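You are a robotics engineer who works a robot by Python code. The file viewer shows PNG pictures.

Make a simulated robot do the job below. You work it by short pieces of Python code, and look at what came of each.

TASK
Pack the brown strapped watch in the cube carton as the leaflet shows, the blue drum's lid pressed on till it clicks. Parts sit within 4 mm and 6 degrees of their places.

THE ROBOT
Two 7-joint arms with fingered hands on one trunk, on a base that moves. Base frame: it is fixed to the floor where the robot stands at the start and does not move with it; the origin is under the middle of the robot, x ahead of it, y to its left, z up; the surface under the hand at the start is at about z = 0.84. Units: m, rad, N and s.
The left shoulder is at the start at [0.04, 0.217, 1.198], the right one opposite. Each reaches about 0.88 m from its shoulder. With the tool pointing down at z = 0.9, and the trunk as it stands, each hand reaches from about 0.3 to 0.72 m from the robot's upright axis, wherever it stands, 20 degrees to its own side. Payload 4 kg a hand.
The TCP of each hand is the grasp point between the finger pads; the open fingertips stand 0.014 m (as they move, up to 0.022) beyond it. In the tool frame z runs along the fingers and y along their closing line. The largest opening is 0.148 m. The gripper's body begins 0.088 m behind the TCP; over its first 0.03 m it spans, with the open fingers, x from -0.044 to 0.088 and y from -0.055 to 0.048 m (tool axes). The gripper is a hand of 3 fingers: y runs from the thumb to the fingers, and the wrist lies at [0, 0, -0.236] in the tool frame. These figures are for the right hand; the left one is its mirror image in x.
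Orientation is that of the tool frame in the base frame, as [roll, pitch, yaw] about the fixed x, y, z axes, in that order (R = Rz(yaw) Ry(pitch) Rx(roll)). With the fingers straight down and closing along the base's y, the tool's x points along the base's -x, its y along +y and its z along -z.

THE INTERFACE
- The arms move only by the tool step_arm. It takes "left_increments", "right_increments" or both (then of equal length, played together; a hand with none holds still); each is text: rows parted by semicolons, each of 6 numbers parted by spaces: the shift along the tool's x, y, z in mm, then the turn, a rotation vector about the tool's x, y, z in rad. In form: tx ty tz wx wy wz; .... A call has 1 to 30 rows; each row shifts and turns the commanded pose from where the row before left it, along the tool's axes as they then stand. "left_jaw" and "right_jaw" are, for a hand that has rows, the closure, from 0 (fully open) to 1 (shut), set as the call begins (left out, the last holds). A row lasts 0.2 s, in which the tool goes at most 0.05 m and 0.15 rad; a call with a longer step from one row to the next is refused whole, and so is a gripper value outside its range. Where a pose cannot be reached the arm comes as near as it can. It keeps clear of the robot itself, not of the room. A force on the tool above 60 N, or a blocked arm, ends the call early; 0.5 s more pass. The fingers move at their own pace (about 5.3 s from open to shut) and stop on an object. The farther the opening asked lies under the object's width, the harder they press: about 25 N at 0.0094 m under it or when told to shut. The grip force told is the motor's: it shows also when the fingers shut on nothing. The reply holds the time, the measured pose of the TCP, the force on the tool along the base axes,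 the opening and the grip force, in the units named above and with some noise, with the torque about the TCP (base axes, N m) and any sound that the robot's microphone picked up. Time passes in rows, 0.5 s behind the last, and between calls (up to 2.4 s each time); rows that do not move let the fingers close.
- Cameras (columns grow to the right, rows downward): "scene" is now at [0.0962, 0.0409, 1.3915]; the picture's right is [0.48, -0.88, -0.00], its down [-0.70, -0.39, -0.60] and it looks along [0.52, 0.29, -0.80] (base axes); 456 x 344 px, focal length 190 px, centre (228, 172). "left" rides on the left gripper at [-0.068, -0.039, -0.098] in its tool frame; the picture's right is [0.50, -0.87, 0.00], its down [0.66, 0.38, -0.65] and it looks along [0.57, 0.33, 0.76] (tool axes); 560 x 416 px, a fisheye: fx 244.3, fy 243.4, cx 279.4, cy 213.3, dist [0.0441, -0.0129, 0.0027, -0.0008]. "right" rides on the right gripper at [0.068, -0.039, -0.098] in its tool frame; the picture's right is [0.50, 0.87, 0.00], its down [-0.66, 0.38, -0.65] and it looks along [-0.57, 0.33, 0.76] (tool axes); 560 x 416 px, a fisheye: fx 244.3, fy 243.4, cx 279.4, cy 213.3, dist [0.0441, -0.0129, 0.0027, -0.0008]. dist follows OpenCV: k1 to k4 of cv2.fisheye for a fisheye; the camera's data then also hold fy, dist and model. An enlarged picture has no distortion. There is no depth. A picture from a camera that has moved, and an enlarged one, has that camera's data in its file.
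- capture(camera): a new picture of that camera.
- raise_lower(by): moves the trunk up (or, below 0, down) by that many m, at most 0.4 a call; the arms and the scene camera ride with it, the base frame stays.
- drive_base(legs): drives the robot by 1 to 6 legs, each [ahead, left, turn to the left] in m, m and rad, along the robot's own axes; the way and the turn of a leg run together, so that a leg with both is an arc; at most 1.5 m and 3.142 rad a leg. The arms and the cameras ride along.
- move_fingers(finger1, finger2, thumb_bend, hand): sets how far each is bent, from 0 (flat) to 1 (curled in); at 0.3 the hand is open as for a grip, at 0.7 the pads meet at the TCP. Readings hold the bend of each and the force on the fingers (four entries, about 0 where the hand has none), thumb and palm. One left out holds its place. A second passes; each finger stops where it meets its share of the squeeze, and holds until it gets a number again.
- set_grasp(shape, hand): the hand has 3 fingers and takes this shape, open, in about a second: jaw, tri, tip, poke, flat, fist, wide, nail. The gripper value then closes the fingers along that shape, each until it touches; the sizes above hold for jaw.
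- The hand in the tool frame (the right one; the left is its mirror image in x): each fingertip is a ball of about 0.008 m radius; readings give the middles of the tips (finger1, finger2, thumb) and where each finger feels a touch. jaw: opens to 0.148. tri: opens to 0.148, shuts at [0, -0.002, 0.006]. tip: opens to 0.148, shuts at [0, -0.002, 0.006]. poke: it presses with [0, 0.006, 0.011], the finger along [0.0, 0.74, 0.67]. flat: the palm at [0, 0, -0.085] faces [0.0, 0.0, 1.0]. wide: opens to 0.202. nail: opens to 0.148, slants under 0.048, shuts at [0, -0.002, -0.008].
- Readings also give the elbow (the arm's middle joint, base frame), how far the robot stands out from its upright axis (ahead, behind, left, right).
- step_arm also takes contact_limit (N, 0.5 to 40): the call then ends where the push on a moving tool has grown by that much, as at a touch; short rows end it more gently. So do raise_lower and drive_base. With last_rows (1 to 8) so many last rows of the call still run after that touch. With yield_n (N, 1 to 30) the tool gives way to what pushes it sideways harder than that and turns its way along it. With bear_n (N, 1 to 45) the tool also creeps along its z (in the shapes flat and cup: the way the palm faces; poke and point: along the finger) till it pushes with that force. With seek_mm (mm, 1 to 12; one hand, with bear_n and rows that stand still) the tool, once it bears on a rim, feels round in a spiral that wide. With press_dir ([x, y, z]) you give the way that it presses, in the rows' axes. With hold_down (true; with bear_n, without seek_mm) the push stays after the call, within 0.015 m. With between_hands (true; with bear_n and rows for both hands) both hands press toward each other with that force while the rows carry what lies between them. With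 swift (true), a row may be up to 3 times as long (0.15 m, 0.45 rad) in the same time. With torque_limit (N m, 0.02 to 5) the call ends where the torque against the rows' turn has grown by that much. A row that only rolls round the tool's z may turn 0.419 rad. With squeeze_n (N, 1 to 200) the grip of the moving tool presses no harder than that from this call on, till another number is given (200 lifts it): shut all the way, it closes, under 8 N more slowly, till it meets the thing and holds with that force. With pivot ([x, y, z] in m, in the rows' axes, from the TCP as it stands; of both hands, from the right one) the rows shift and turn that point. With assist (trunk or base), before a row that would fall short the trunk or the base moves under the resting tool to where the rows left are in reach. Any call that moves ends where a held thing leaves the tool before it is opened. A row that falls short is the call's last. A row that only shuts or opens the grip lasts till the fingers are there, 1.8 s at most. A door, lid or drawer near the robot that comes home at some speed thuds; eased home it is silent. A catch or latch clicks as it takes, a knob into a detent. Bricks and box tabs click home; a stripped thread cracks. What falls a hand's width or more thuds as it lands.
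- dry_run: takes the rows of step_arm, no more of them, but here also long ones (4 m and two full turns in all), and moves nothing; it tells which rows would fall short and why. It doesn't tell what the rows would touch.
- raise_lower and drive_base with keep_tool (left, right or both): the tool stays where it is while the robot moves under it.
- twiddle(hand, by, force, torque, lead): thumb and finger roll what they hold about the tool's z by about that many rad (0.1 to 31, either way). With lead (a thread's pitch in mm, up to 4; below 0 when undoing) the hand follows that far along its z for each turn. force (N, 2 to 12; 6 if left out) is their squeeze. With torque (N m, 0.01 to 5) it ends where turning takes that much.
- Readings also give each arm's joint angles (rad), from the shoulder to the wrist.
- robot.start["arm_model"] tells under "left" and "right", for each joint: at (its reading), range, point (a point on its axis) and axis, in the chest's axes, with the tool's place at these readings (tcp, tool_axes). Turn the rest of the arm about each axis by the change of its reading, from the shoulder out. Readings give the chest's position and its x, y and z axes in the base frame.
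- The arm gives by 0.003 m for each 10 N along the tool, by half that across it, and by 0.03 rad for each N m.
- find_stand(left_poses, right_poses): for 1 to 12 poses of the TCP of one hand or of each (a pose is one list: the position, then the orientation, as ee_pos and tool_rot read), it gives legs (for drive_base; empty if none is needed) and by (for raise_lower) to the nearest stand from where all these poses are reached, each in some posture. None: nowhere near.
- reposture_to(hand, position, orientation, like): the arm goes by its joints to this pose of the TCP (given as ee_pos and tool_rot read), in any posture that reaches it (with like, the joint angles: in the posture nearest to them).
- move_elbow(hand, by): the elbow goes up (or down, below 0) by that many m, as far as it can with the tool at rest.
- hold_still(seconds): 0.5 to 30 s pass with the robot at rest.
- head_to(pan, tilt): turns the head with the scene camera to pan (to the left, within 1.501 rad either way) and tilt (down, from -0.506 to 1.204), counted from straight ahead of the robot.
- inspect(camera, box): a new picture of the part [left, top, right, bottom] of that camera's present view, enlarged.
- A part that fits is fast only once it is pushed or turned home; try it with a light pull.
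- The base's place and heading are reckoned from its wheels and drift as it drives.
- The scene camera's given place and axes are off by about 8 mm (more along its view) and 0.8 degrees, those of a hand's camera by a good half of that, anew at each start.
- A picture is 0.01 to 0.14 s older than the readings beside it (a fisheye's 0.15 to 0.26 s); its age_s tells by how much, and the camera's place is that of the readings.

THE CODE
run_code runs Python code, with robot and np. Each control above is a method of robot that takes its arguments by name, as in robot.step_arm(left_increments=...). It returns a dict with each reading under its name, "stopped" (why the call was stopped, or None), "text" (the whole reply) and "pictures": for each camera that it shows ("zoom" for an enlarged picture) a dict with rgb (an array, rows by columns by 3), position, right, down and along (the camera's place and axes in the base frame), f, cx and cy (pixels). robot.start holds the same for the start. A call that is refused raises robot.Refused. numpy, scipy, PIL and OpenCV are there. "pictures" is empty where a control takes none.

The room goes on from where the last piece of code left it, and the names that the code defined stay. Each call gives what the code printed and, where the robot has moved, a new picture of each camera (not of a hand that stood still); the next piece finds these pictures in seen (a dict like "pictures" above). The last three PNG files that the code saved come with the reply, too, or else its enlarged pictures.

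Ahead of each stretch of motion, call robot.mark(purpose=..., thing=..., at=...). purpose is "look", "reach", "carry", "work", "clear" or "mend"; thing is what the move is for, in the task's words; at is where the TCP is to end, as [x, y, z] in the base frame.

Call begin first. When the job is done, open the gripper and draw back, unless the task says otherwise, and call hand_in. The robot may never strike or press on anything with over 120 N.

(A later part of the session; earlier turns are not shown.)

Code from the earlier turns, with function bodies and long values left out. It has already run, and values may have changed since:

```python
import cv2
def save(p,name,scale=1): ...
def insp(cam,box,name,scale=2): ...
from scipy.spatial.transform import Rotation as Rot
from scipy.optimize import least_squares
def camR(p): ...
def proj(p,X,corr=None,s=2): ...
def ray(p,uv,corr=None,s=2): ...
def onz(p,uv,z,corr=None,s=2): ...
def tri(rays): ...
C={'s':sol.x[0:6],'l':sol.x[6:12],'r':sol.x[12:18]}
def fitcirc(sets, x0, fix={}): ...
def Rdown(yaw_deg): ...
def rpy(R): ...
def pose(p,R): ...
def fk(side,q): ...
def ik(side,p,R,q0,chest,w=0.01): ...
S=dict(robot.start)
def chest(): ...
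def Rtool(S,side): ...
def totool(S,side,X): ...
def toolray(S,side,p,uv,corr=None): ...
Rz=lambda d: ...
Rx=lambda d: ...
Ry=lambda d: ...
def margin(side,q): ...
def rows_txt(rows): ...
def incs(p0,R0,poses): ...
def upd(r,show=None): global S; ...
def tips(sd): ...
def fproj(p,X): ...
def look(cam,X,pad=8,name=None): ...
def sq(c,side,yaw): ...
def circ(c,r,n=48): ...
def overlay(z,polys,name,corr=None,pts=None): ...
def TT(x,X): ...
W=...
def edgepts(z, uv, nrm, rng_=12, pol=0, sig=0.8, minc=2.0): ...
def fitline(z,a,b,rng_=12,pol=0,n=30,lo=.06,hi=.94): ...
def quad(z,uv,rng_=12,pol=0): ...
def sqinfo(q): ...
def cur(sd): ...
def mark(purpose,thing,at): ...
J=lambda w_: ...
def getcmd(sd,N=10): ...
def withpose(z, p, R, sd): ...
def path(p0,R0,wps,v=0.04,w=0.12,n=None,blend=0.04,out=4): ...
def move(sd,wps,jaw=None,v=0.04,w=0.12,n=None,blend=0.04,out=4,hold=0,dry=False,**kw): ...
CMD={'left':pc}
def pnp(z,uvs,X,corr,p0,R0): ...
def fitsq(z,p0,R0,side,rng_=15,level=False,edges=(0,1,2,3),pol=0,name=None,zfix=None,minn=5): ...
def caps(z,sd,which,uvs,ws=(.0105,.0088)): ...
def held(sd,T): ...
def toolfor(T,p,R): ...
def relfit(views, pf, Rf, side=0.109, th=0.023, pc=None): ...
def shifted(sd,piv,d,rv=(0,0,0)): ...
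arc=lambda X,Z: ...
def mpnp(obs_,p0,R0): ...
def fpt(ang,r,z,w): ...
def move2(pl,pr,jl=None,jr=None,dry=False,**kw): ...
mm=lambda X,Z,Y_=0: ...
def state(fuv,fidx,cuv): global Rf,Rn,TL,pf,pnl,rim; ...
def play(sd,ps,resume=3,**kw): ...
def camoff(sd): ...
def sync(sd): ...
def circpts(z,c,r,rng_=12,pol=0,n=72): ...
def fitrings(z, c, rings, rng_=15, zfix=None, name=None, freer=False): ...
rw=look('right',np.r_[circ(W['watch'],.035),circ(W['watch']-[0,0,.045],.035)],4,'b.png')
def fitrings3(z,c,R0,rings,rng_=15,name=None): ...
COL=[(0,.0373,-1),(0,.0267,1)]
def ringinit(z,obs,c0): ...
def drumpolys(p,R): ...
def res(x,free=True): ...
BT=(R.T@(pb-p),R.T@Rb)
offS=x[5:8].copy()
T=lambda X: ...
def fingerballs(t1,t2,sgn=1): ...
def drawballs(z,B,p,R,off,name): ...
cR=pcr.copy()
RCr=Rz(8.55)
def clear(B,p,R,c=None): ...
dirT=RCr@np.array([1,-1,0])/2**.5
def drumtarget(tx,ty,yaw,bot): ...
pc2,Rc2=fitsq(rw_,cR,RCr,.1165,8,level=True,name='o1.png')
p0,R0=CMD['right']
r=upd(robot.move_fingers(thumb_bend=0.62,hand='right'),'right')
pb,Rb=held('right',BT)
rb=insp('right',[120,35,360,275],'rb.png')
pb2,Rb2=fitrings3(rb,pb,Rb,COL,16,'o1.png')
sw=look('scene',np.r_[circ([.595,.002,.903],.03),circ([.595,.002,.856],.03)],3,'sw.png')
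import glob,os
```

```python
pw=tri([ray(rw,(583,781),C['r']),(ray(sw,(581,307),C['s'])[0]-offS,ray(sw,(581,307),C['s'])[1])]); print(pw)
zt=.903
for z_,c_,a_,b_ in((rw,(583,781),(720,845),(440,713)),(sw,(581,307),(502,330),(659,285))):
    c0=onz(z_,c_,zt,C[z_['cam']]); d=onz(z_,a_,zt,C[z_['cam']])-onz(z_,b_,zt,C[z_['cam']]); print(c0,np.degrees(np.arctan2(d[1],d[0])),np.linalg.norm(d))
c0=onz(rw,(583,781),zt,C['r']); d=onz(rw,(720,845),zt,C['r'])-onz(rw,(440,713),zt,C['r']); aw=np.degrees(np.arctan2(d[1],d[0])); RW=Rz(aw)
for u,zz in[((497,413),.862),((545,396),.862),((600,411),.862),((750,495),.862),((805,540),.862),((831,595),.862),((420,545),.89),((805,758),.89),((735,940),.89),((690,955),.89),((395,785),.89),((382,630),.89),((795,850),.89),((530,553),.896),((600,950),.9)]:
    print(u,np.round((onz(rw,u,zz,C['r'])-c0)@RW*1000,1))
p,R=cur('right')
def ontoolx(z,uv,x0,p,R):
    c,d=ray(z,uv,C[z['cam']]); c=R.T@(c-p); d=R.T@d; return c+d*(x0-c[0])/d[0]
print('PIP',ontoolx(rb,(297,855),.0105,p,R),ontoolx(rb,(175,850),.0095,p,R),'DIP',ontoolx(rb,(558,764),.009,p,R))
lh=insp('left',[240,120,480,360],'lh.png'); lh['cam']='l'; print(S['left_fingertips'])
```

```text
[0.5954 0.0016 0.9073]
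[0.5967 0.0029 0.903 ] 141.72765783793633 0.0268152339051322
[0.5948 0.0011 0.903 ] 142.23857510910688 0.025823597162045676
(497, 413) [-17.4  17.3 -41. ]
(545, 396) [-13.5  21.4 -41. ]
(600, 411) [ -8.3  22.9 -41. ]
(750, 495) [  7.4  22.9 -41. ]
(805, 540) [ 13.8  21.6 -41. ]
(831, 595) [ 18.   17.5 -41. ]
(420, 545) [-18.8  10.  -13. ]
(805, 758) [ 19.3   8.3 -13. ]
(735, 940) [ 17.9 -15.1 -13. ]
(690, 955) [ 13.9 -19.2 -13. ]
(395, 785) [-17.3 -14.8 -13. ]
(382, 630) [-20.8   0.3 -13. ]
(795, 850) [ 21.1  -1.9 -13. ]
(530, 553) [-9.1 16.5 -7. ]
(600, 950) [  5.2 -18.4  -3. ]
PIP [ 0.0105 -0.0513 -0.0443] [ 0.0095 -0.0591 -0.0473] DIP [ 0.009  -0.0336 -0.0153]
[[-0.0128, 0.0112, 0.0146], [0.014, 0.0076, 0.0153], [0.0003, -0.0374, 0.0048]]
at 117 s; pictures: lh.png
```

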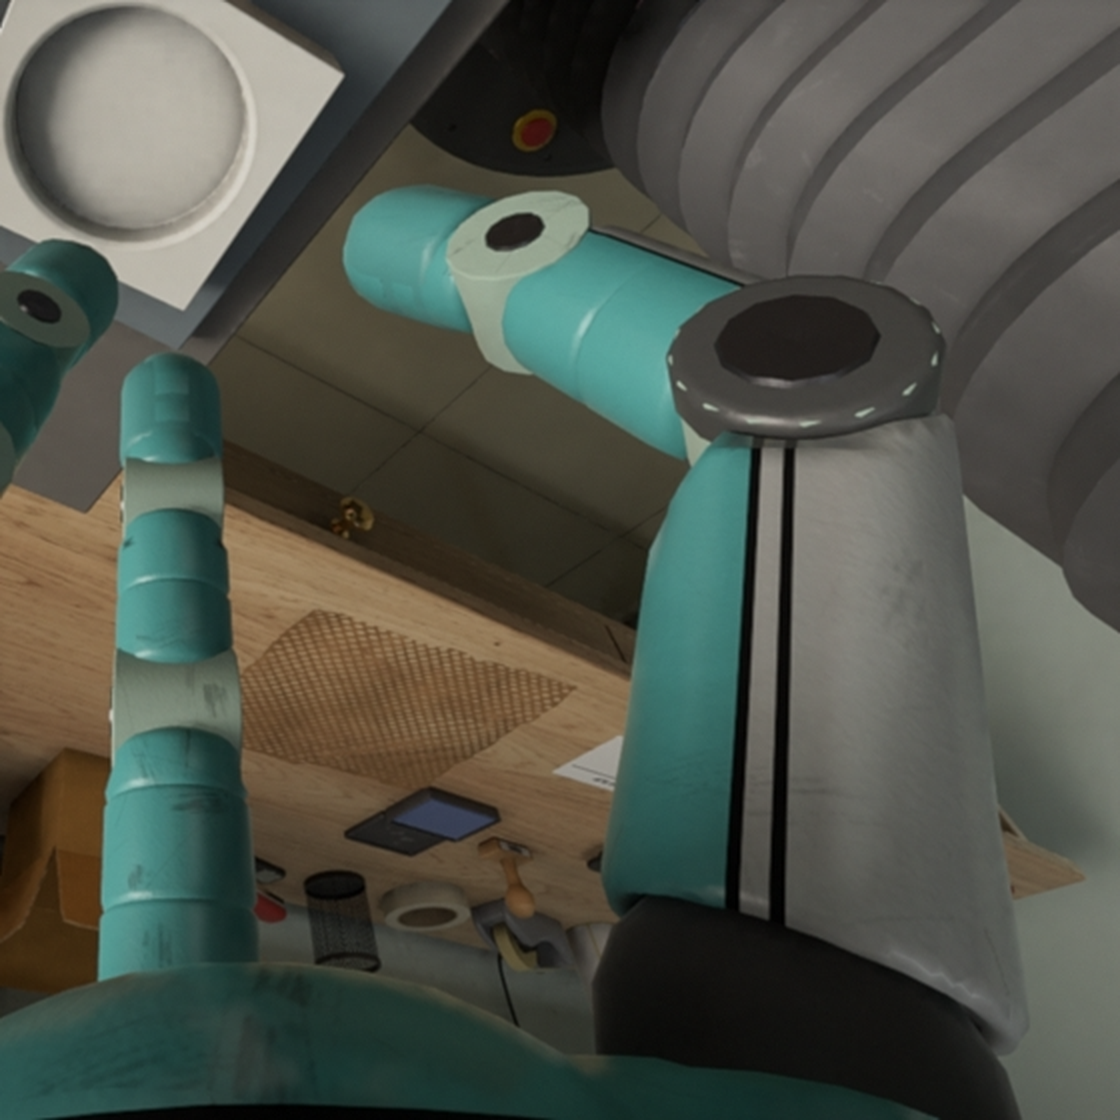

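```python
p0,R0=CMD['right']
def about(p,R,piv,Rl):
    q=p+R@np.array(piv); R2=R@Rl; return q-R2@np.array(piv),R2
p1,R1=about(p0,R0,[0,.015,-.05],Rx(-3.2))
pw=np.array([.5962,.0022,.903]); Rg=Rdown(97)@Rx(-6)
pg=np.r_[pw[:2],.8878]-Rg@np.array([0,-.0195,.0112])
wps=[(p1+[0,0,.002],R1),(p1+[0,0,.022],R1),(p1+[0,0,.10]+dirT*.003,R1),(np.r_[pg[:2]*.6+p1[:2]*.4,1.045],Rdown(85)@Rx(-7)),(pg+[0,0,.05],Rg)]
ps=path(p0,R0,wps[:1],.003,.03,None,0,0); print(len(ps))
ps=path(p0,R0,wps[:1],n=2,blend=0,out=0)+path(*wps[0],wps[1:],.04,.12,None,.02,4)
print(len(ps)); print(np.array([q[0] for q in ps]))
print(robot.dry_run(right_increments=rows_txt(incs(p0,R0,ps)))['text'])
```

```text
3
17
[[ 0.4924  0.2914  0.9401]
 [ 0.4908  0.2925  0.9413]
 [ 0.4908  0.2925  0.9558]
 [ 0.4915  0.2919  0.9846]
 [ 0.4927  0.291   1.022 ]
 [ 0.4988  0.2711  1.04  ]
 [ 0.5092  0.2351  1.0411]
 [ 0.5196  0.199   1.0423]
 [ 0.53    0.1629  1.0435]
 [ 0.5403  0.1271  1.0439]
 [ 0.5494  0.0963  1.0284]
 [ 0.5579  0.0678  1.0055]
 [ 0.5664  0.0393  0.9826]
 [ 0.5722  0.0198  0.9669]
 [ 0.5758  0.0078  0.9573]
 [ 0.5776  0.0018  0.9525]
 [ 0.5781 -0.      0.951 ]]
every row is in reach
right fingertips at the last pose, as now bent (base frame): [[0.564, -0.017, 0.939], [0.563, 0.014, 0.939], [0.605, 0.002, 0.941]]
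at 117 s; pictures: scene
```

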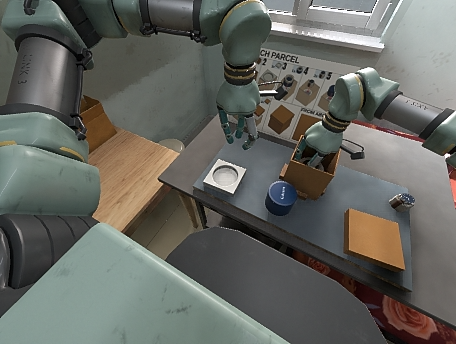

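```python
wps=[(p1+[0,0,.002],R1),(p1+[0,0,.022],R1),(p1+[0,0,.105]+dirT*.003,R1),(np.r_[pg[:2]*.5+p1[:2]*.5,1.05],Rdown(80)@Rx(-7)),(pg+[0,0,.045],Rg)]
ps=path(p0,R0,wps[:1],n=2,blend=0,out=0)+[(p1+[0,0,.007],R1)]+path(p1+[0,0,.007],R1,wps[1:],.04,.12,None,.02,4)
mark('reach','brown strapped watch',pg)
r=play('right',ps+[ps[-1]]); sync('right'); print(S['right_fingertips'])
rw2=look('right',np.r_[circ(pw,.03),circ(pw-[0,0,.047],.03)],6,'rw2.png')
sb=look('scene',np.r_[sq(W['carton'],.1165,8.6)],4,'sb.png')
```

```text
STOPPED: stopped in row 4 (right hand): the held thing left the tool; the commanded pose is now the measured one
right joints allow a turn about the tool's z of : [2.094, -4.189]
stopped in row 4 (right hand) : the held thing left the tool; the commanded pose is now the measured one
t=118.3 right pos [0.4913, 0.2908, 0.961] yaw 55.39 z [-0.182  0.132 -0.974] F [-0.5, -0.7, 0.0] M [0.01, 0.01, 0.0] w 0.0271 grip 0.1 ff [0.0, 0.1, 0.0, 0.0, 0.1, 0.0]
right joints allow a turn about the tool's z of : [3.316, -2.967]
t=122.6 right pos [0.5786, -0.0014, 0.9436] yaw 97.15 z [-0.108 -0.013 -0.994] F [0.4, -0.1, -0.3] M [0.01, 0.0, 0.03] w 0.0238 grip 0.0 ff [0.1, 0.1, 0.0, 0.1, 0.1, 0.0]
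   meas-target [ 0.0005 -0.0014 -0.0024]
[[0.0132, 0.0132, 0.0145], [-0.0149, 0.0085, 0.0145], [0.0005, -0.0232, 0.006]]
at 123 s; pictures: scene, right, rw2.png, sb.png
```

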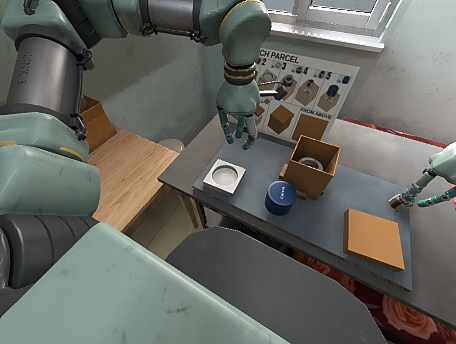

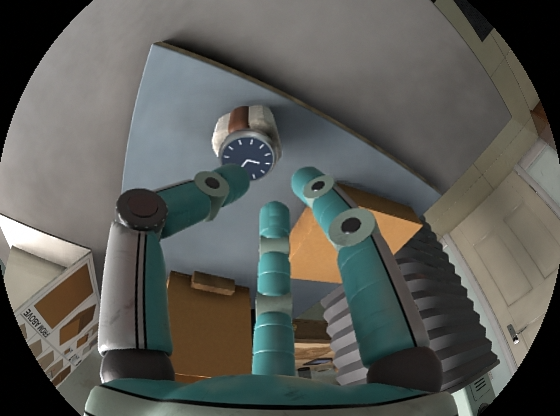

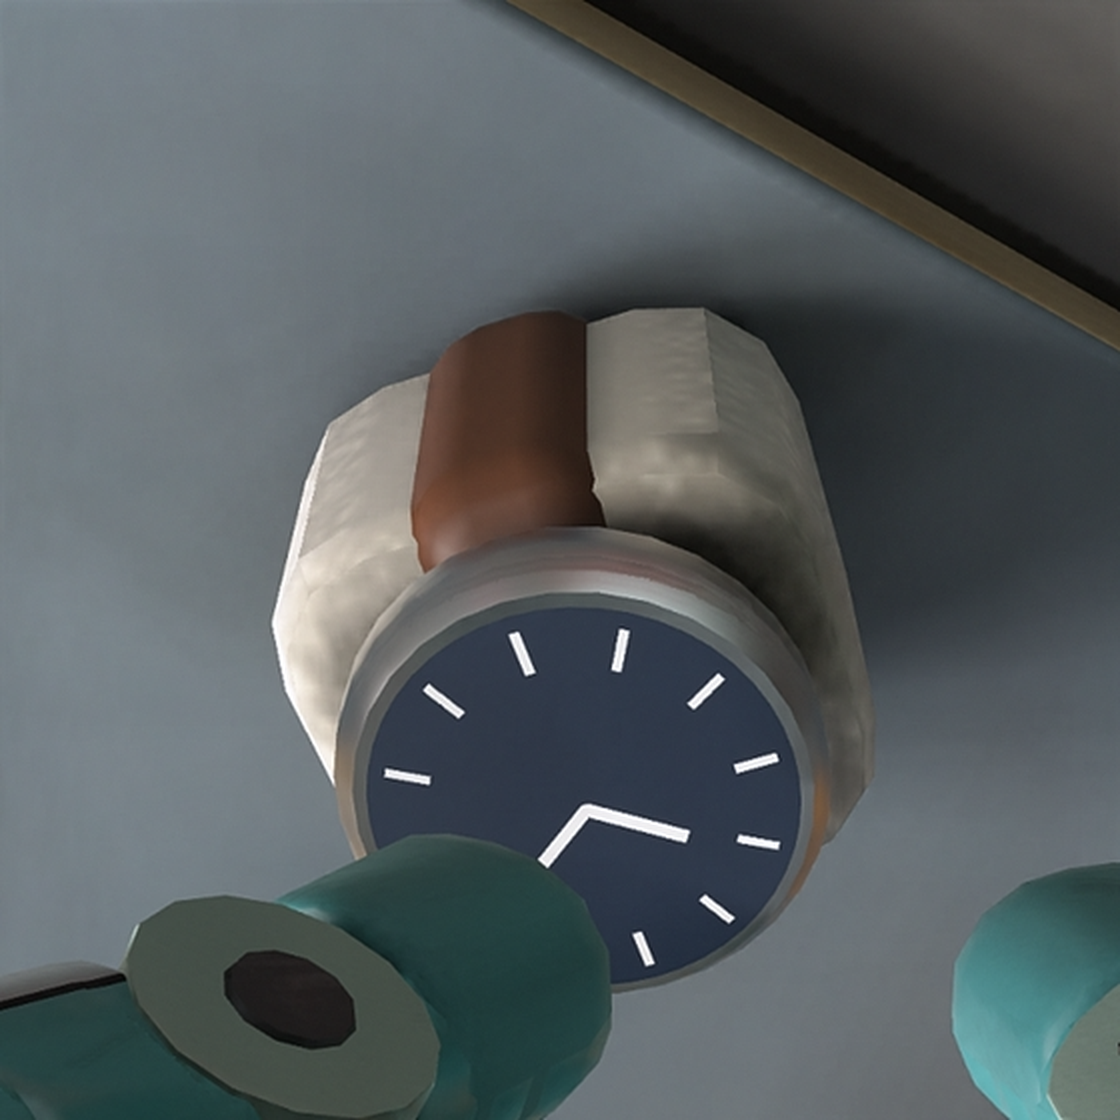

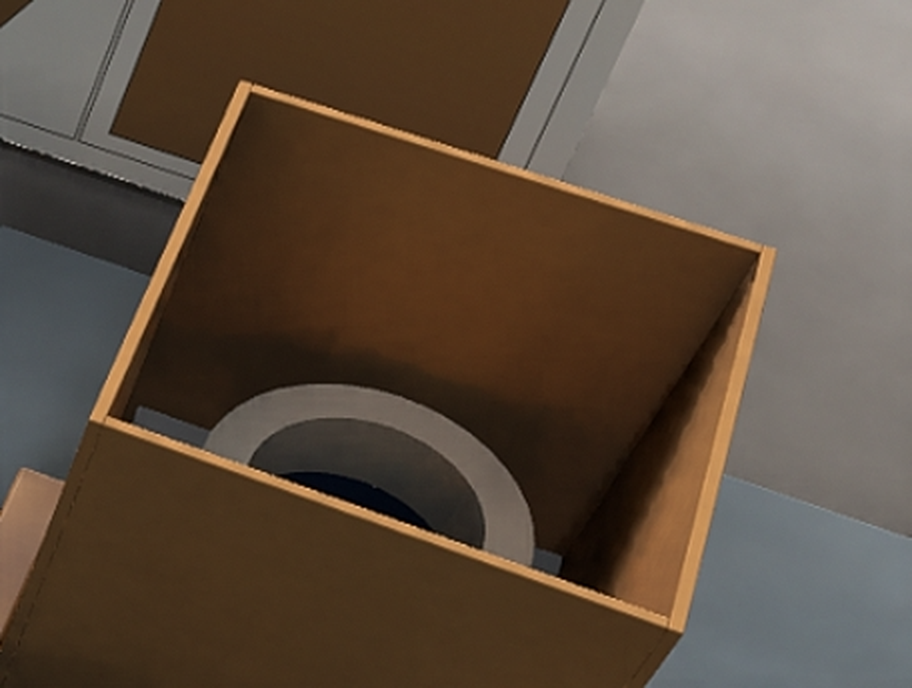

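```python
r=upd(robot.move_fingers(thumb_bend=0.425,hand='right'),'right'); sync('right'); print(S['right_fingertips'])
rw2=look('right',np.r_[circ(pw,.03),circ(pw-[0,0,.047],.03)],6,'rw2.png')
print(tri([ray(rw,(583,781),C['r']),ray(rw2,(585,809),C['r'])]))
print(CMD['right'][0]-cur('right')[0])
```

```text
left_mean force : [-0.06, 0.05, -0.26]
right_mean force : [-0.01, 0.28, -0.06]
t=123.8 right pos [0.5791, -0.0, 0.9447] yaw 97.21 z [-0.107 -0.013 -0.994] F [0.0, -0.5, 0.3] M [-0.02, 0.03, -0.01] w 0.0581 grip 0.1 ff [0.1, 0.0, 0.0, 0.0, 0.0, 0.0]
[[0.0132, 0.0132, 0.0145], [-0.0149, 0.0085, 0.0145], [0.0002, -0.0594, 0.0048]]
[0.5953 0.0019 0.9089]
[-0.0017 -0.0001  0.0021]
at 124 s; pictures: scene, right, rw2.png
```

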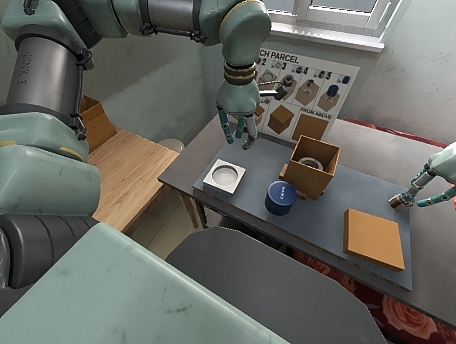

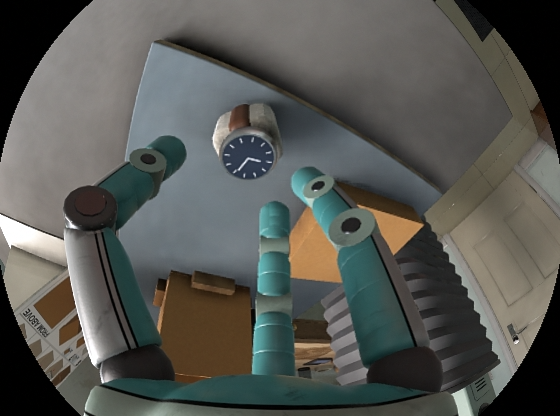

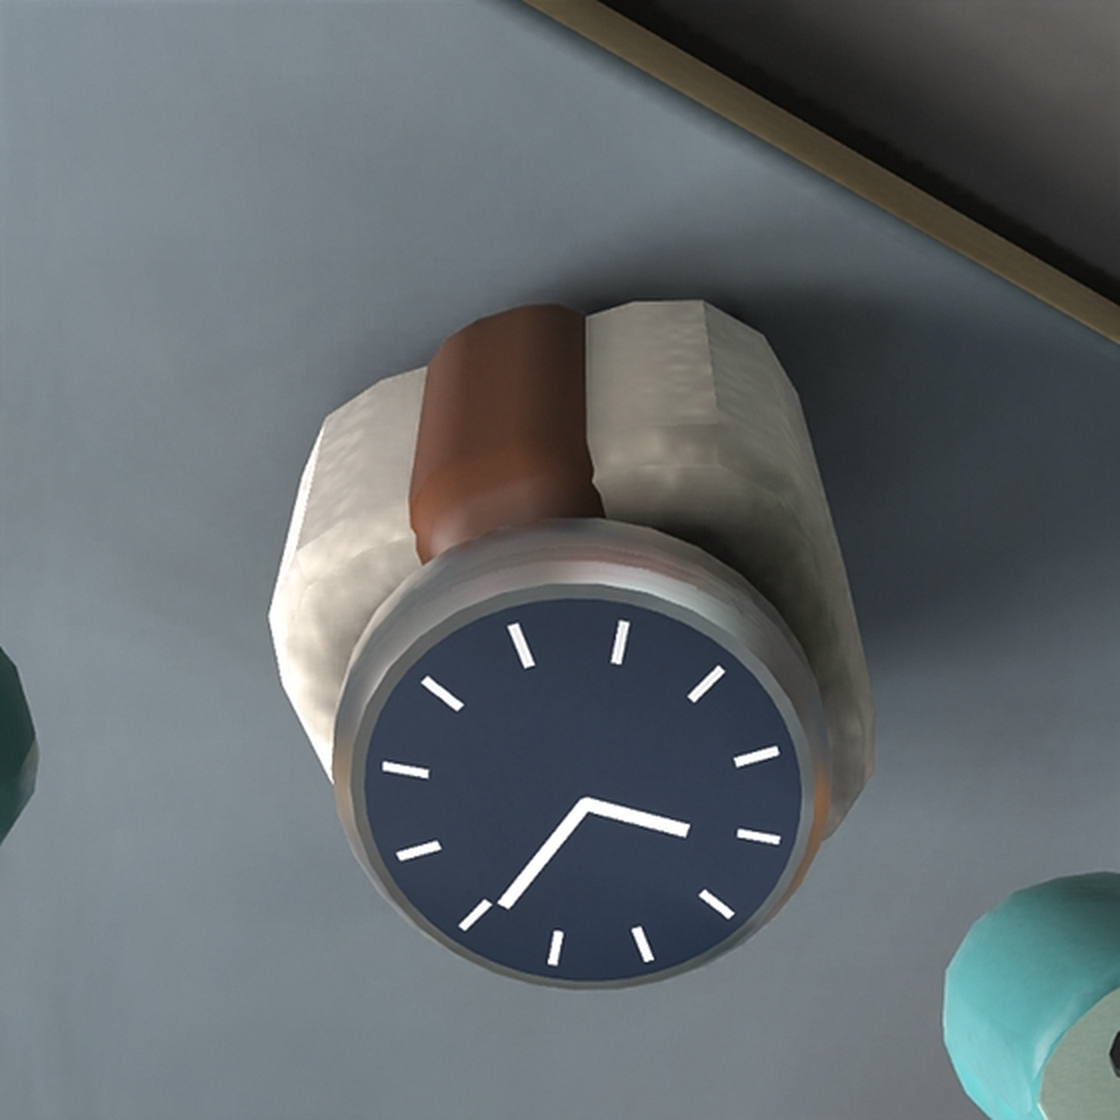

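```python
tk2=[(643,944),(555,947),(475,915),(419,851),(406,770),(443,694),(521,646),(620,642),(706,684),(757,757),(759,837),(717,904)]
tk1=[(720,845),(686,892),(628,911),(557,897),(491,852),(448,785),(441,714),(474,658),(538,637),(615,656),(681,709),(719,777)]
tks=[(502,330),(474,286),(474,247),(503,226),(552,226),(610,247),(659,285),(690,329),(690,368),(661,391),(610,391),(551,368)]
def ticks(r_): a=-np.arange(12)*np.pi/6; return np.stack([np.cos(a),np.sin(a),0*a],1)*r_
def f(x):
    X=ticks(x[4])@Rz(x[3]).T+x[:3]
    return np.r_[(proj(rw2,X,C['r'])-tk2).ravel(),(proj(rw,X+x[5:8],C['r'])-tk1).ravel(),(proj(sw,X+offS+x[8:11],C['s'])-tks).ravel(),x[5:8]/.002,x[8:]/.003]
s=least_squares(f,np.r_[pw,142,.013,np.zeros(6)],x_scale=np.r_[[1e-3]*3,1,[1e-3]*7]); print(s.x,np.sqrt(np.mean(s.fun**2)))
pw=s.x[:3]; RW=Rz(s.x[3]); rt=s.x[4]; print(rt)
def rr(hx,hy,rc,z):
    o=[]
    for k,(sx,sy) in enumerate([(1,1),(-1,1),(-1,-1),(1,-1)]):
        for a in np.linspace(0,np.pi/2,5)+k*np.pi/2: o.append([sx*(hx-rc)+rc*np.cos(a),sy*(hy-rc)+rc*np.sin(a),z])
    return np.array(o)
WP=[circ([0,0,-.002],.0175),circ([0,0,-.007],.0175),rr(.018,.021,.01,-.016),rr(.018,.021,.01,-.042)]
overlay(rw2,[X@RW.T+pw for X in WP],'o1.png',C['r']); overlay(sw,[X@RW.T+pw+offS+s.x[8:11] for X in WP],'o2.png',C['s'])
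```

```text
[  0.5952   0.0029   0.9076 141.845    0.013   -0.0003  -0.0016   0.0011  -0.0002  -0.0013  -0.0001] 0.5812704327338427
0.013017953019071868
at 124 s; pictures: o1.png, o2.png
```

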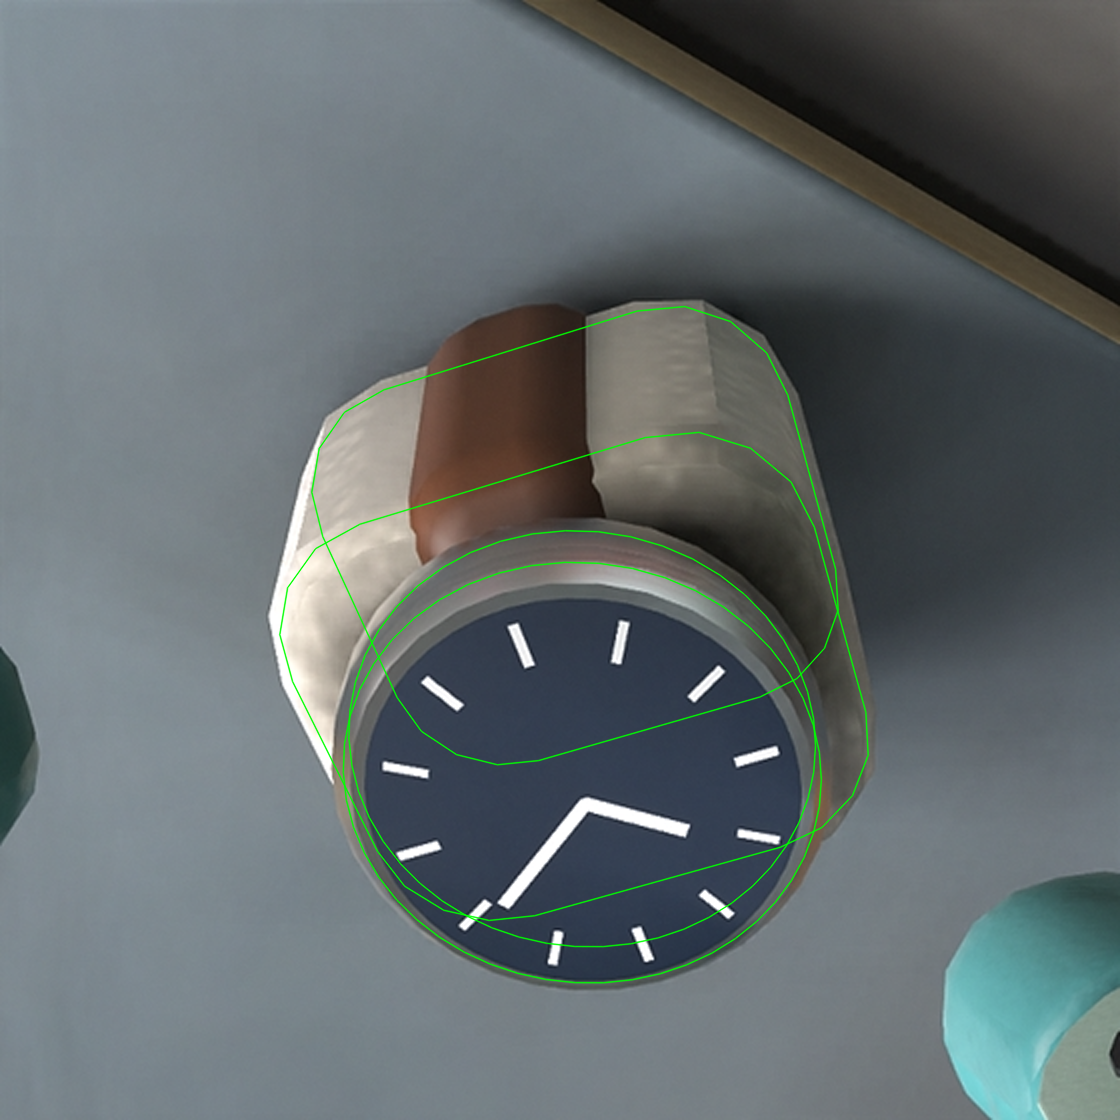

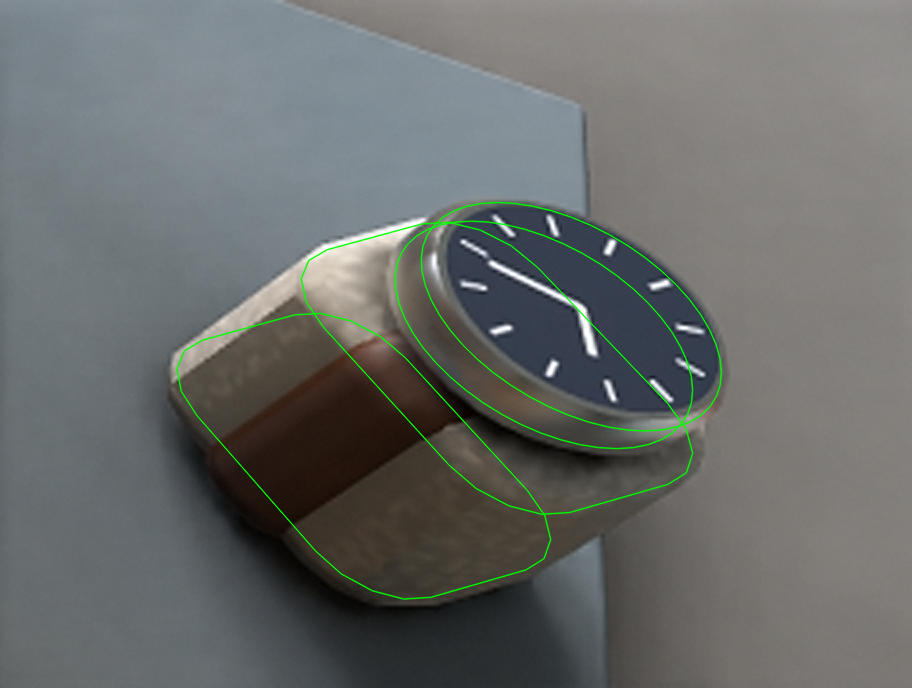

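```python
def sdfw(q):
    a=np.abs(q[:2]); d=a-np.array([.0092,.0122]); s1=np.linalg.norm(np.maximum(d,0))+min(d.max(),0)-.0095
    d=a-np.array([.018,.004]); s2=np.linalg.norm(np.maximum(d,0))+min(d.max(),0)-.003
    return min(s1,s2)
Rg=Rdown(99)@Rx(-6); t1,t2,t3=[np.array(t) for t in S['right_fingertips']]
zg=pw[2]-.0155-(Rg@np.array([0,-.047,.005]))[2]
def g(xy):
    p=np.r_[xy,zg]; return [sdfw((p+Rg@t-pw)@RW)-.008 for t in(t1,t2)]
s=least_squares(g,pg[:2]); pg=np.r_[s.x,zg]; print(pg,Rg.T@(pw-[0,0,.017]-pg),[(pg+Rg@t-pw)@RW for t in(t1,t2,t3)])
for dx in(0,.001,.002,.003,.004):
    q=pg+Rg@np.array([dx,0,0]); print(dx,np.round(np.array(g(q[:2]))*1000,1),Rg.T@(pw-[0,0,.017]-q),sdfw((q+Rg@t3-pw)@RW)-.008)
```

```text
[0.5806 0.0019 0.902 ] [ 0.0012 -0.0157  0.0098] [array([ 0.0111,  0.0296, -0.0187]), array([ 0.0286,  0.0071, -0.0191]), array([-0.0291, -0.0329, -0.0166])]
0 [0. 0.] [ 0.0012 -0.0157  0.0098] 0.011245652979876689
0.001 [ 0.6 -0.5] [ 0.0002 -0.0157  0.0098] 0.011280558999057007
0.002 [ 1.3 -0.9] [-0.0008 -0.0157  0.0098] 0.011350105499926835
0.003 [ 1.9 -1.2] [-0.0018 -0.0157  0.0098] 0.011454042868235564
0.004 [ 2.6 -1.4] [-0.0028 -0.0157  0.0098] 0.011592002500246182
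at 124 s; pictures: none, as the robot has not moved
```

```python
e=CMD['right'][0]-cur('right')[0]; e=e*.8; hy=Rdown(99)[:,1]
mark('reach','brown strapped watch',pg)
r=move('right',[(pg+e+hy*.0035+[0,0,.012],Rg),(pg+e+hy*.003+[0,0,.001],Rg),(pg+e,Rg)],v=.012,blend=.002,out=4,hold=1)
sync('right'); print(cur('right')[0]-pg,S['right_fingertips'])
rw3=look('right',np.r_[circ(pw,.05),circ(pw-[0,0,.047],.04)],6,'rw3.png')
overlay(rw3,[ticks(rt)@RW.T+pw],'rw3.png',C['r'])
sw2=look('scene',np.r_[circ(pw+offS+[0,0,.02],.05),circ(pw+offS-[0,0,.05],.05)],3,'sw.png')
```

```text
right joints allow a turn about the tool's z of : [3.316, -2.967]
t=125.7 right pos [0.5802, 0.0034, 0.9024] yaw 99.23 z [-0.103 -0.014 -0.995] F [-0.7, 0.1, 0.5] M [0.03, 0.02, 0.04] w 0.0589 grip 0.3 ff [0.2, 0.1, 0.1, 0.0, 0.0, 0.0]
   rows 9 meas-target [ 0.001   0.0016 -0.0013]
[-0.0001  0.0017 -0.0008] [[0.0132, 0.0132, 0.0145], [-0.0149, 0.0085, 0.0145], [0.0002, -0.0599, 0.006]]
at 126 s; pictures: scene, right, rw3.png, sw.png
```

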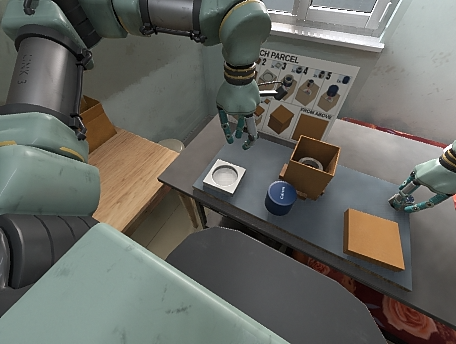

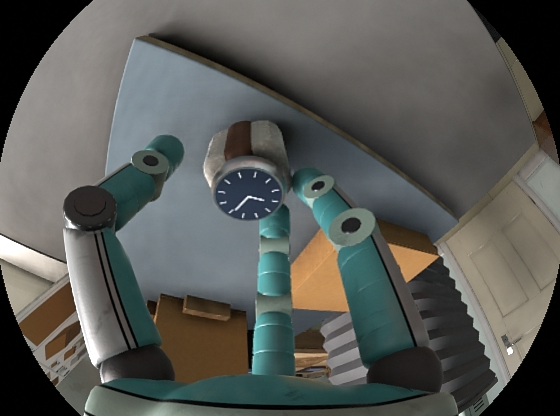

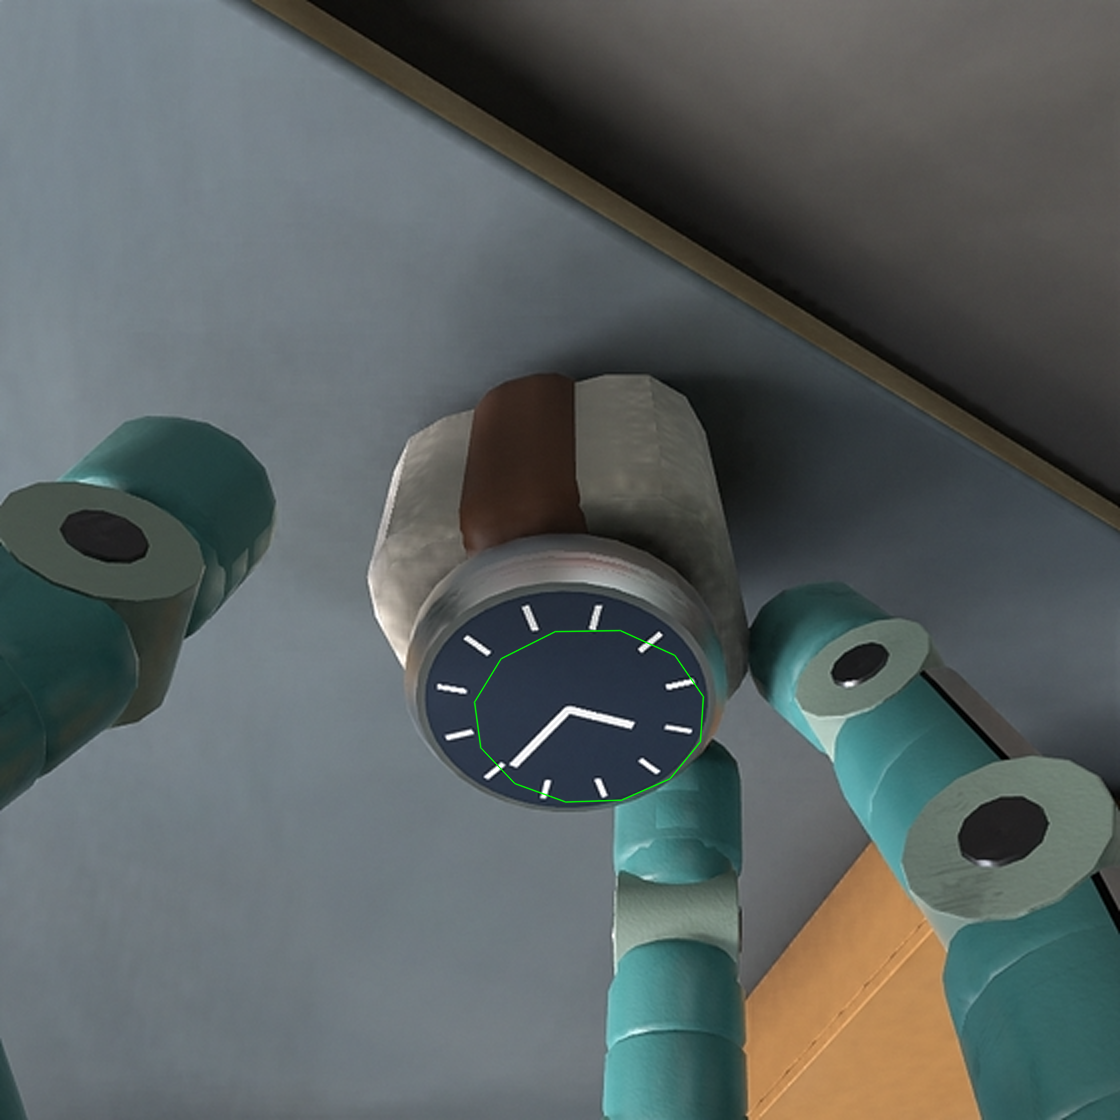

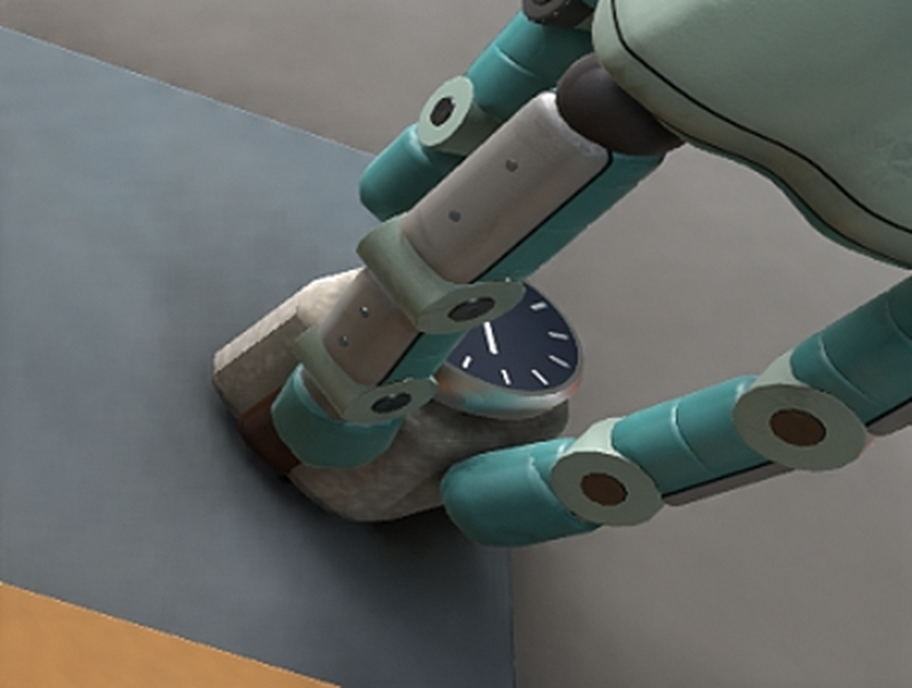

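```python
def findticks(z,uv0,rad=14):
    im=cv2.resize(z['rgb'],None,fx=2,fy=2,interpolation=cv2.INTER_CUBIC).astype(float).mean(2); out=[]
    for u in uv0:
        u=np.array(u,float)
        for _ in range(3):
            x0,y0=int(u[0])-rad,int(u[1])-rad; w=im[y0:y0+2*rad+1,x0:x0+2*rad+1]; yy,xx=np.mgrid[:w.shape[0],:w.shape[1]]
            m=np.clip(w-(w.max()+np.median(w))/2,0,None)*(np.hypot(xx-rad,yy-rad)<=rad); u=np.array([x0+.5+(m*xx).sum()/m.sum(),y0+.5+(m*yy).sum()/m.sum()])
        out.append(u)
    return np.array(out)
def fitwatch(z,uv,p0,R0,idx=range(12)):
    idx=list(idx)
    f=lambda x:(proj(z,ticks(rt)[idx]@(Rot.from_rotvec(x[3:]).as_matrix()@R0).T+x[:3],C[z['cam']])-uv).ravel()
    s=least_squares(f,np.r_[p0,0,0,0],loss='cauchy',x_scale=[1e-3]*3+[.02]*3); R=Rot.from_rotvec(s.x[3:]).as_matrix()@R0
    print('watch',s.x[:3],'axis',R[:,2],'tilt %.1f yaw %.1f rms %.2f'%(np.degrees(np.arccos(R[2,2])),np.degrees(np.arctan2(R[1,0],R[0,0])),np.sqrt(np.mean(s.fun**2)))); return s.x[:3],R
tk3=[(601,788),(546,789),(493,771),(459,735),(452,689),(477,645),(530,618),(597,616),(651,641),(679,684),(678,730),(649,767)]
pw3,RW3=fitwatch(rw3,np.array(tk3),pw,RW); p,R=cur('right'); print(pw3-pw,[(p+R@t-pw3)@RW3 for t in(t1,t2,t3)])
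fitwatch(rw2,np.array(tk2),pw,RW);
overlay(sw2,[X@RW.T+pw+offS+[-.0002,-.0013,0] for X in WP+[ticks(rt)]],'o2.png',C['s'])
```

```text
watch [0.5976 0.0039 0.906 ] axis [0.0062 0.0002 1.    ] tilt 0.4 yaw 142.1 rms 0.61
[ 0.0024  0.001  -0.0016] [array([ 0.0135,  0.0304, -0.0182]), array([ 0.031 ,  0.0078, -0.0185]), array([-0.0266, -0.0322, -0.0155])]
watch [0.5953 0.0028 0.9078] axis [0.0052 0.012  0.9999] tilt 0.7 yaw 142.0 rms 0.43
at 126 s; pictures: o2.png
```

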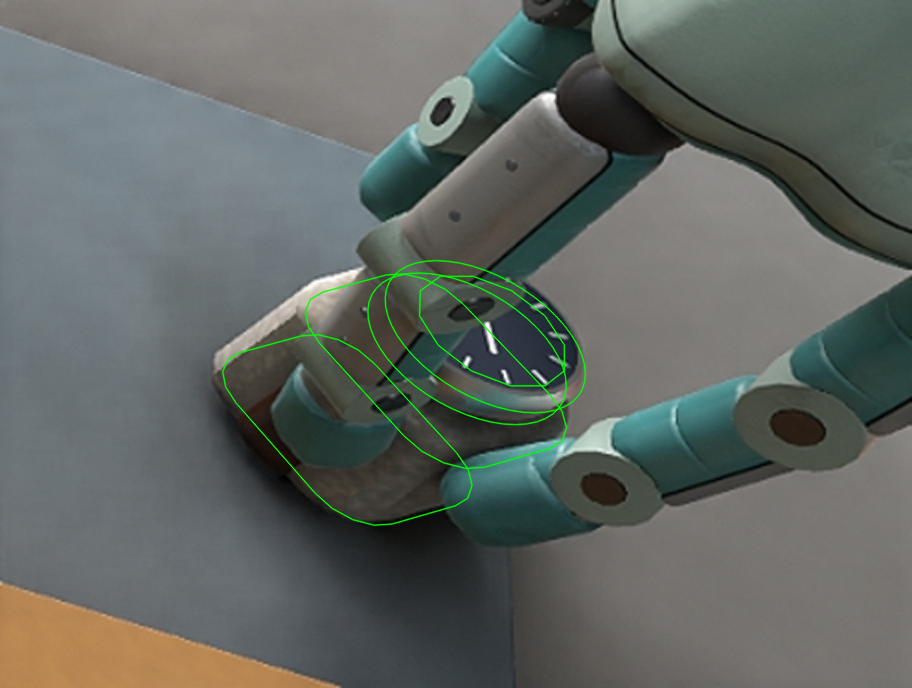

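```python
r=upd(robot.move_fingers(thumb_bend=0.51,hand='right'),'right'); sync('right'); print(S['right_fingertips'])
sw2=look('scene',np.r_[circ(pw+offS+[0,0,.02],.05),circ(pw+offS-[0,0,.05],.05)],3,'sw.png')
```

```text
left_mean force : [-0.31, 0.09, 0.34]
right_mean force : [-0.23, -0.5, -0.01]
right_touch : [[0.0116, 0.0119, 0.0139], [-0.0111, 0.0057, 0.0138], [-0.0003, -0.0329, 0.0061]]
t=126.9 right pos [0.5811, 0.0022, 0.903] yaw 99.23 z [-0.103 -0.014 -0.995] F [0.6, 0.3, -1.1] M [0.0, 0.02, 0.0] w 0.0442 grip 5.4 ff [3.8, 1.6, 0.0, 0.0, 5.1, 0.0]
[[0.0148, 0.0163, 0.015], [-0.0152, 0.0092, 0.0137], [0.0005, -0.0392, 0.0048]]
at 127 s; pictures: scene, right, sw.png
```

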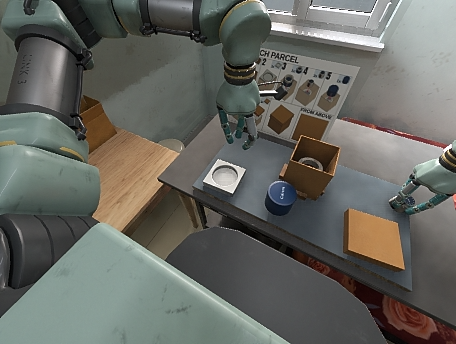

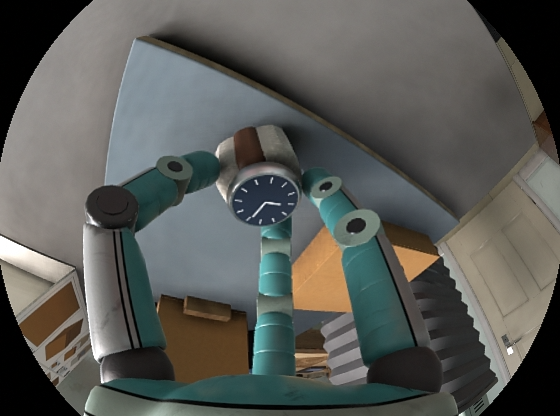

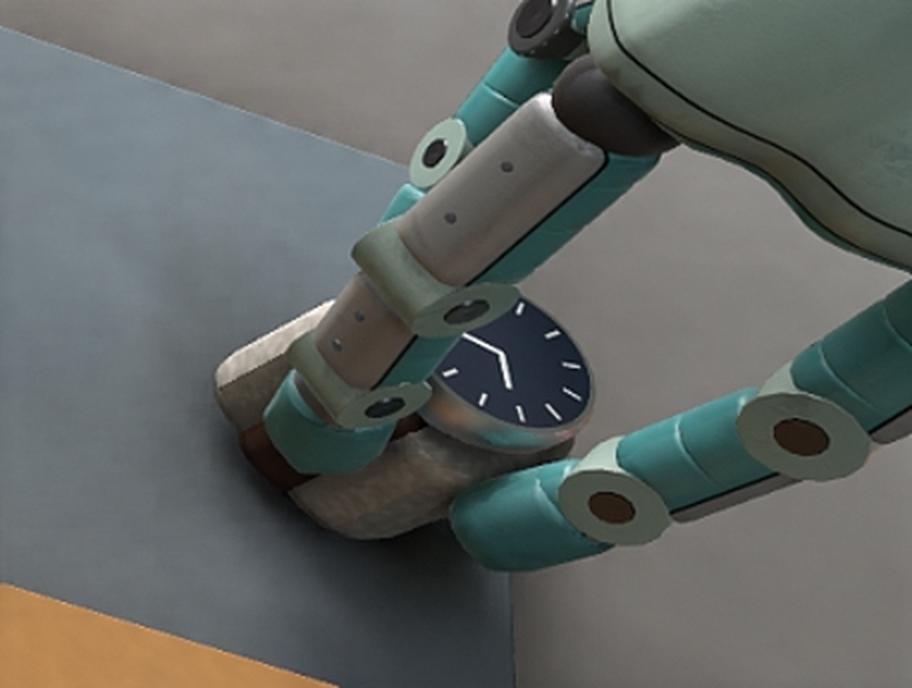

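```python
WB=[195,105,335,245]
rw4=insp('right',WB,'rw4.png'); rw4['cam']='r'
def autoticks(z,p0,R0):
    im=cv2.resize(z['rgb'],None,fx=2,fy=2,interpolation=cv2.INTER_CUBIC).astype(float); g=im.mean(2)
    top=cv2.morphologyEx(g,cv2.MORPH_TOPHAT,np.ones((25,25))); bg=g-top
    m=((top>.45*top.max())).astype(np.uint8); n,lab,st,cen=cv2.connectedComponentsWithStats(m)
    return [(tuple(np.round(c+.5,1)),int(s_[4])) for c,s_ in zip(cen[1:],st[1:]) if 60<s_[4]<900]
print(autoticks(rw4,pw,RW))
```

```text
[((np.float64(211.2), np.float64(448.2)), 116), ((np.float64(624.8), np.float64(635.2)), 464), ((np.float64(513.2), np.float64(648.7)), 533), ((np.float64(718.6), np.float64(667.7)), 444), ((np.float64(422.5), np.float64(705.3)), 484), ((np.float64(343.1), np.float64(709.7)), 144), ((np.float64(1008.2), np.float64(712.1)), 124), ((np.float64(770.3), np.float64(733.7)), 446), ((np.float64(283.4), np.float64(777.8)), 419), ((np.float64(380.1), np.float64(785.3)), 428), ((np.float64(767.9), np.float64(811.2)), 344), ((np.float64(393.3), np.float64(863.1)), 443), ((np.float64(719.2), np.float64(880.5)), 335), ((np.float64(455.0), np.float64(918.3)), 356), ((np.float64(637.5), np.float64(926.8)), 351), ((np.float64(542.7), np.float64(940.3)), 329)]
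at 127 s; pictures: rw4.png
```

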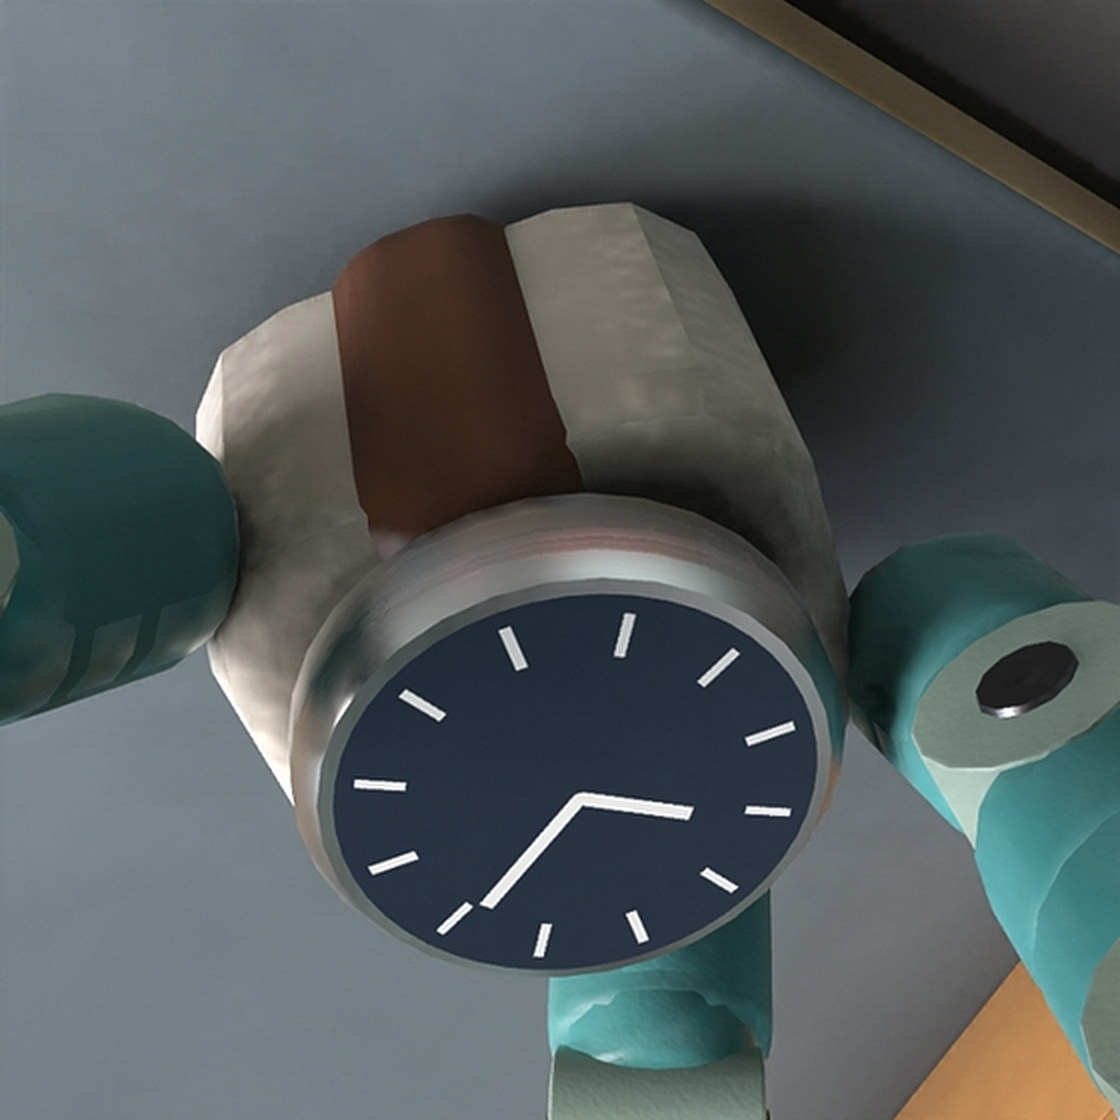

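```python
tk4=np.array([(637.5,926.8),(542.7,940.3),(455,918.3),(393.3,863.1),(380.1,785.3),(422.5,705.3),(513.2,648.7),(624.8,635.2),(718.6,667.7),(770.3,733.7),(767.9,811.2),(719.2,880.5)])
pw4,RW4=fitwatch(rw4,tk4,pw,RW); p,R=cur('right'); WT=(R.T@(pw4-p),R.T@RW4); print(WT)
t1,t2,t3=[np.array(t) for t in S['right_fingertips']]; print([(p+R@t-pw4)@RW4 for t in(t1,t2,t3)])
rt_=insp('right',[60,120,260,320],'rt.png'); rt_['cam']='r'
zc=cR[2]-.061
pp,Rp=toolfor(WT,np.r_[cR[:2],zc+.023+.004],RCr); print(pp,Rp[:,2],Rot.from_matrix(Rdown(-36.4).T@Rp).as_euler('xyz',degrees=True))
TB=np.array([np.r_[t3,.008],[0,-.046,-.016,.0095],[0,-.057,-.045,.0115]])
print(np.round(clear(np.r_[fingerballs(t1,t2),TB],pp,Rp)*1000))
```

```text
watch [0.5898 0.0009 0.9082] axis [-0.0679 -0.0646  0.9956] tilt 5.4 yaw 145.4 rms 0.27
(array([ 0.0038, -0.008 , -0.0073]), array([[-0.6948,  0.7176,  0.0482],
       [ 0.7129,  0.6782,  0.1785],
       [ 0.0955,  0.1584, -0.9828]]))
[array([ 0.0118,  0.0279, -0.017 ]), array([ 0.0274,  0.0014, -0.0185]), array([-0.0188, -0.0216, -0.0176])]
[0.5186 0.2814 0.9539] [ 0.0709  0.1708 -0.9828] [-10.2969   2.7605   0.977 ]
[19. 19. 18. 18. 17. 20. 24. 30. 38. 45. 19. 18. 16. 15. 13. 13. 17. 23. 30. 38. 26. 16.  2.]
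at 127 s; pictures: rt.png
```

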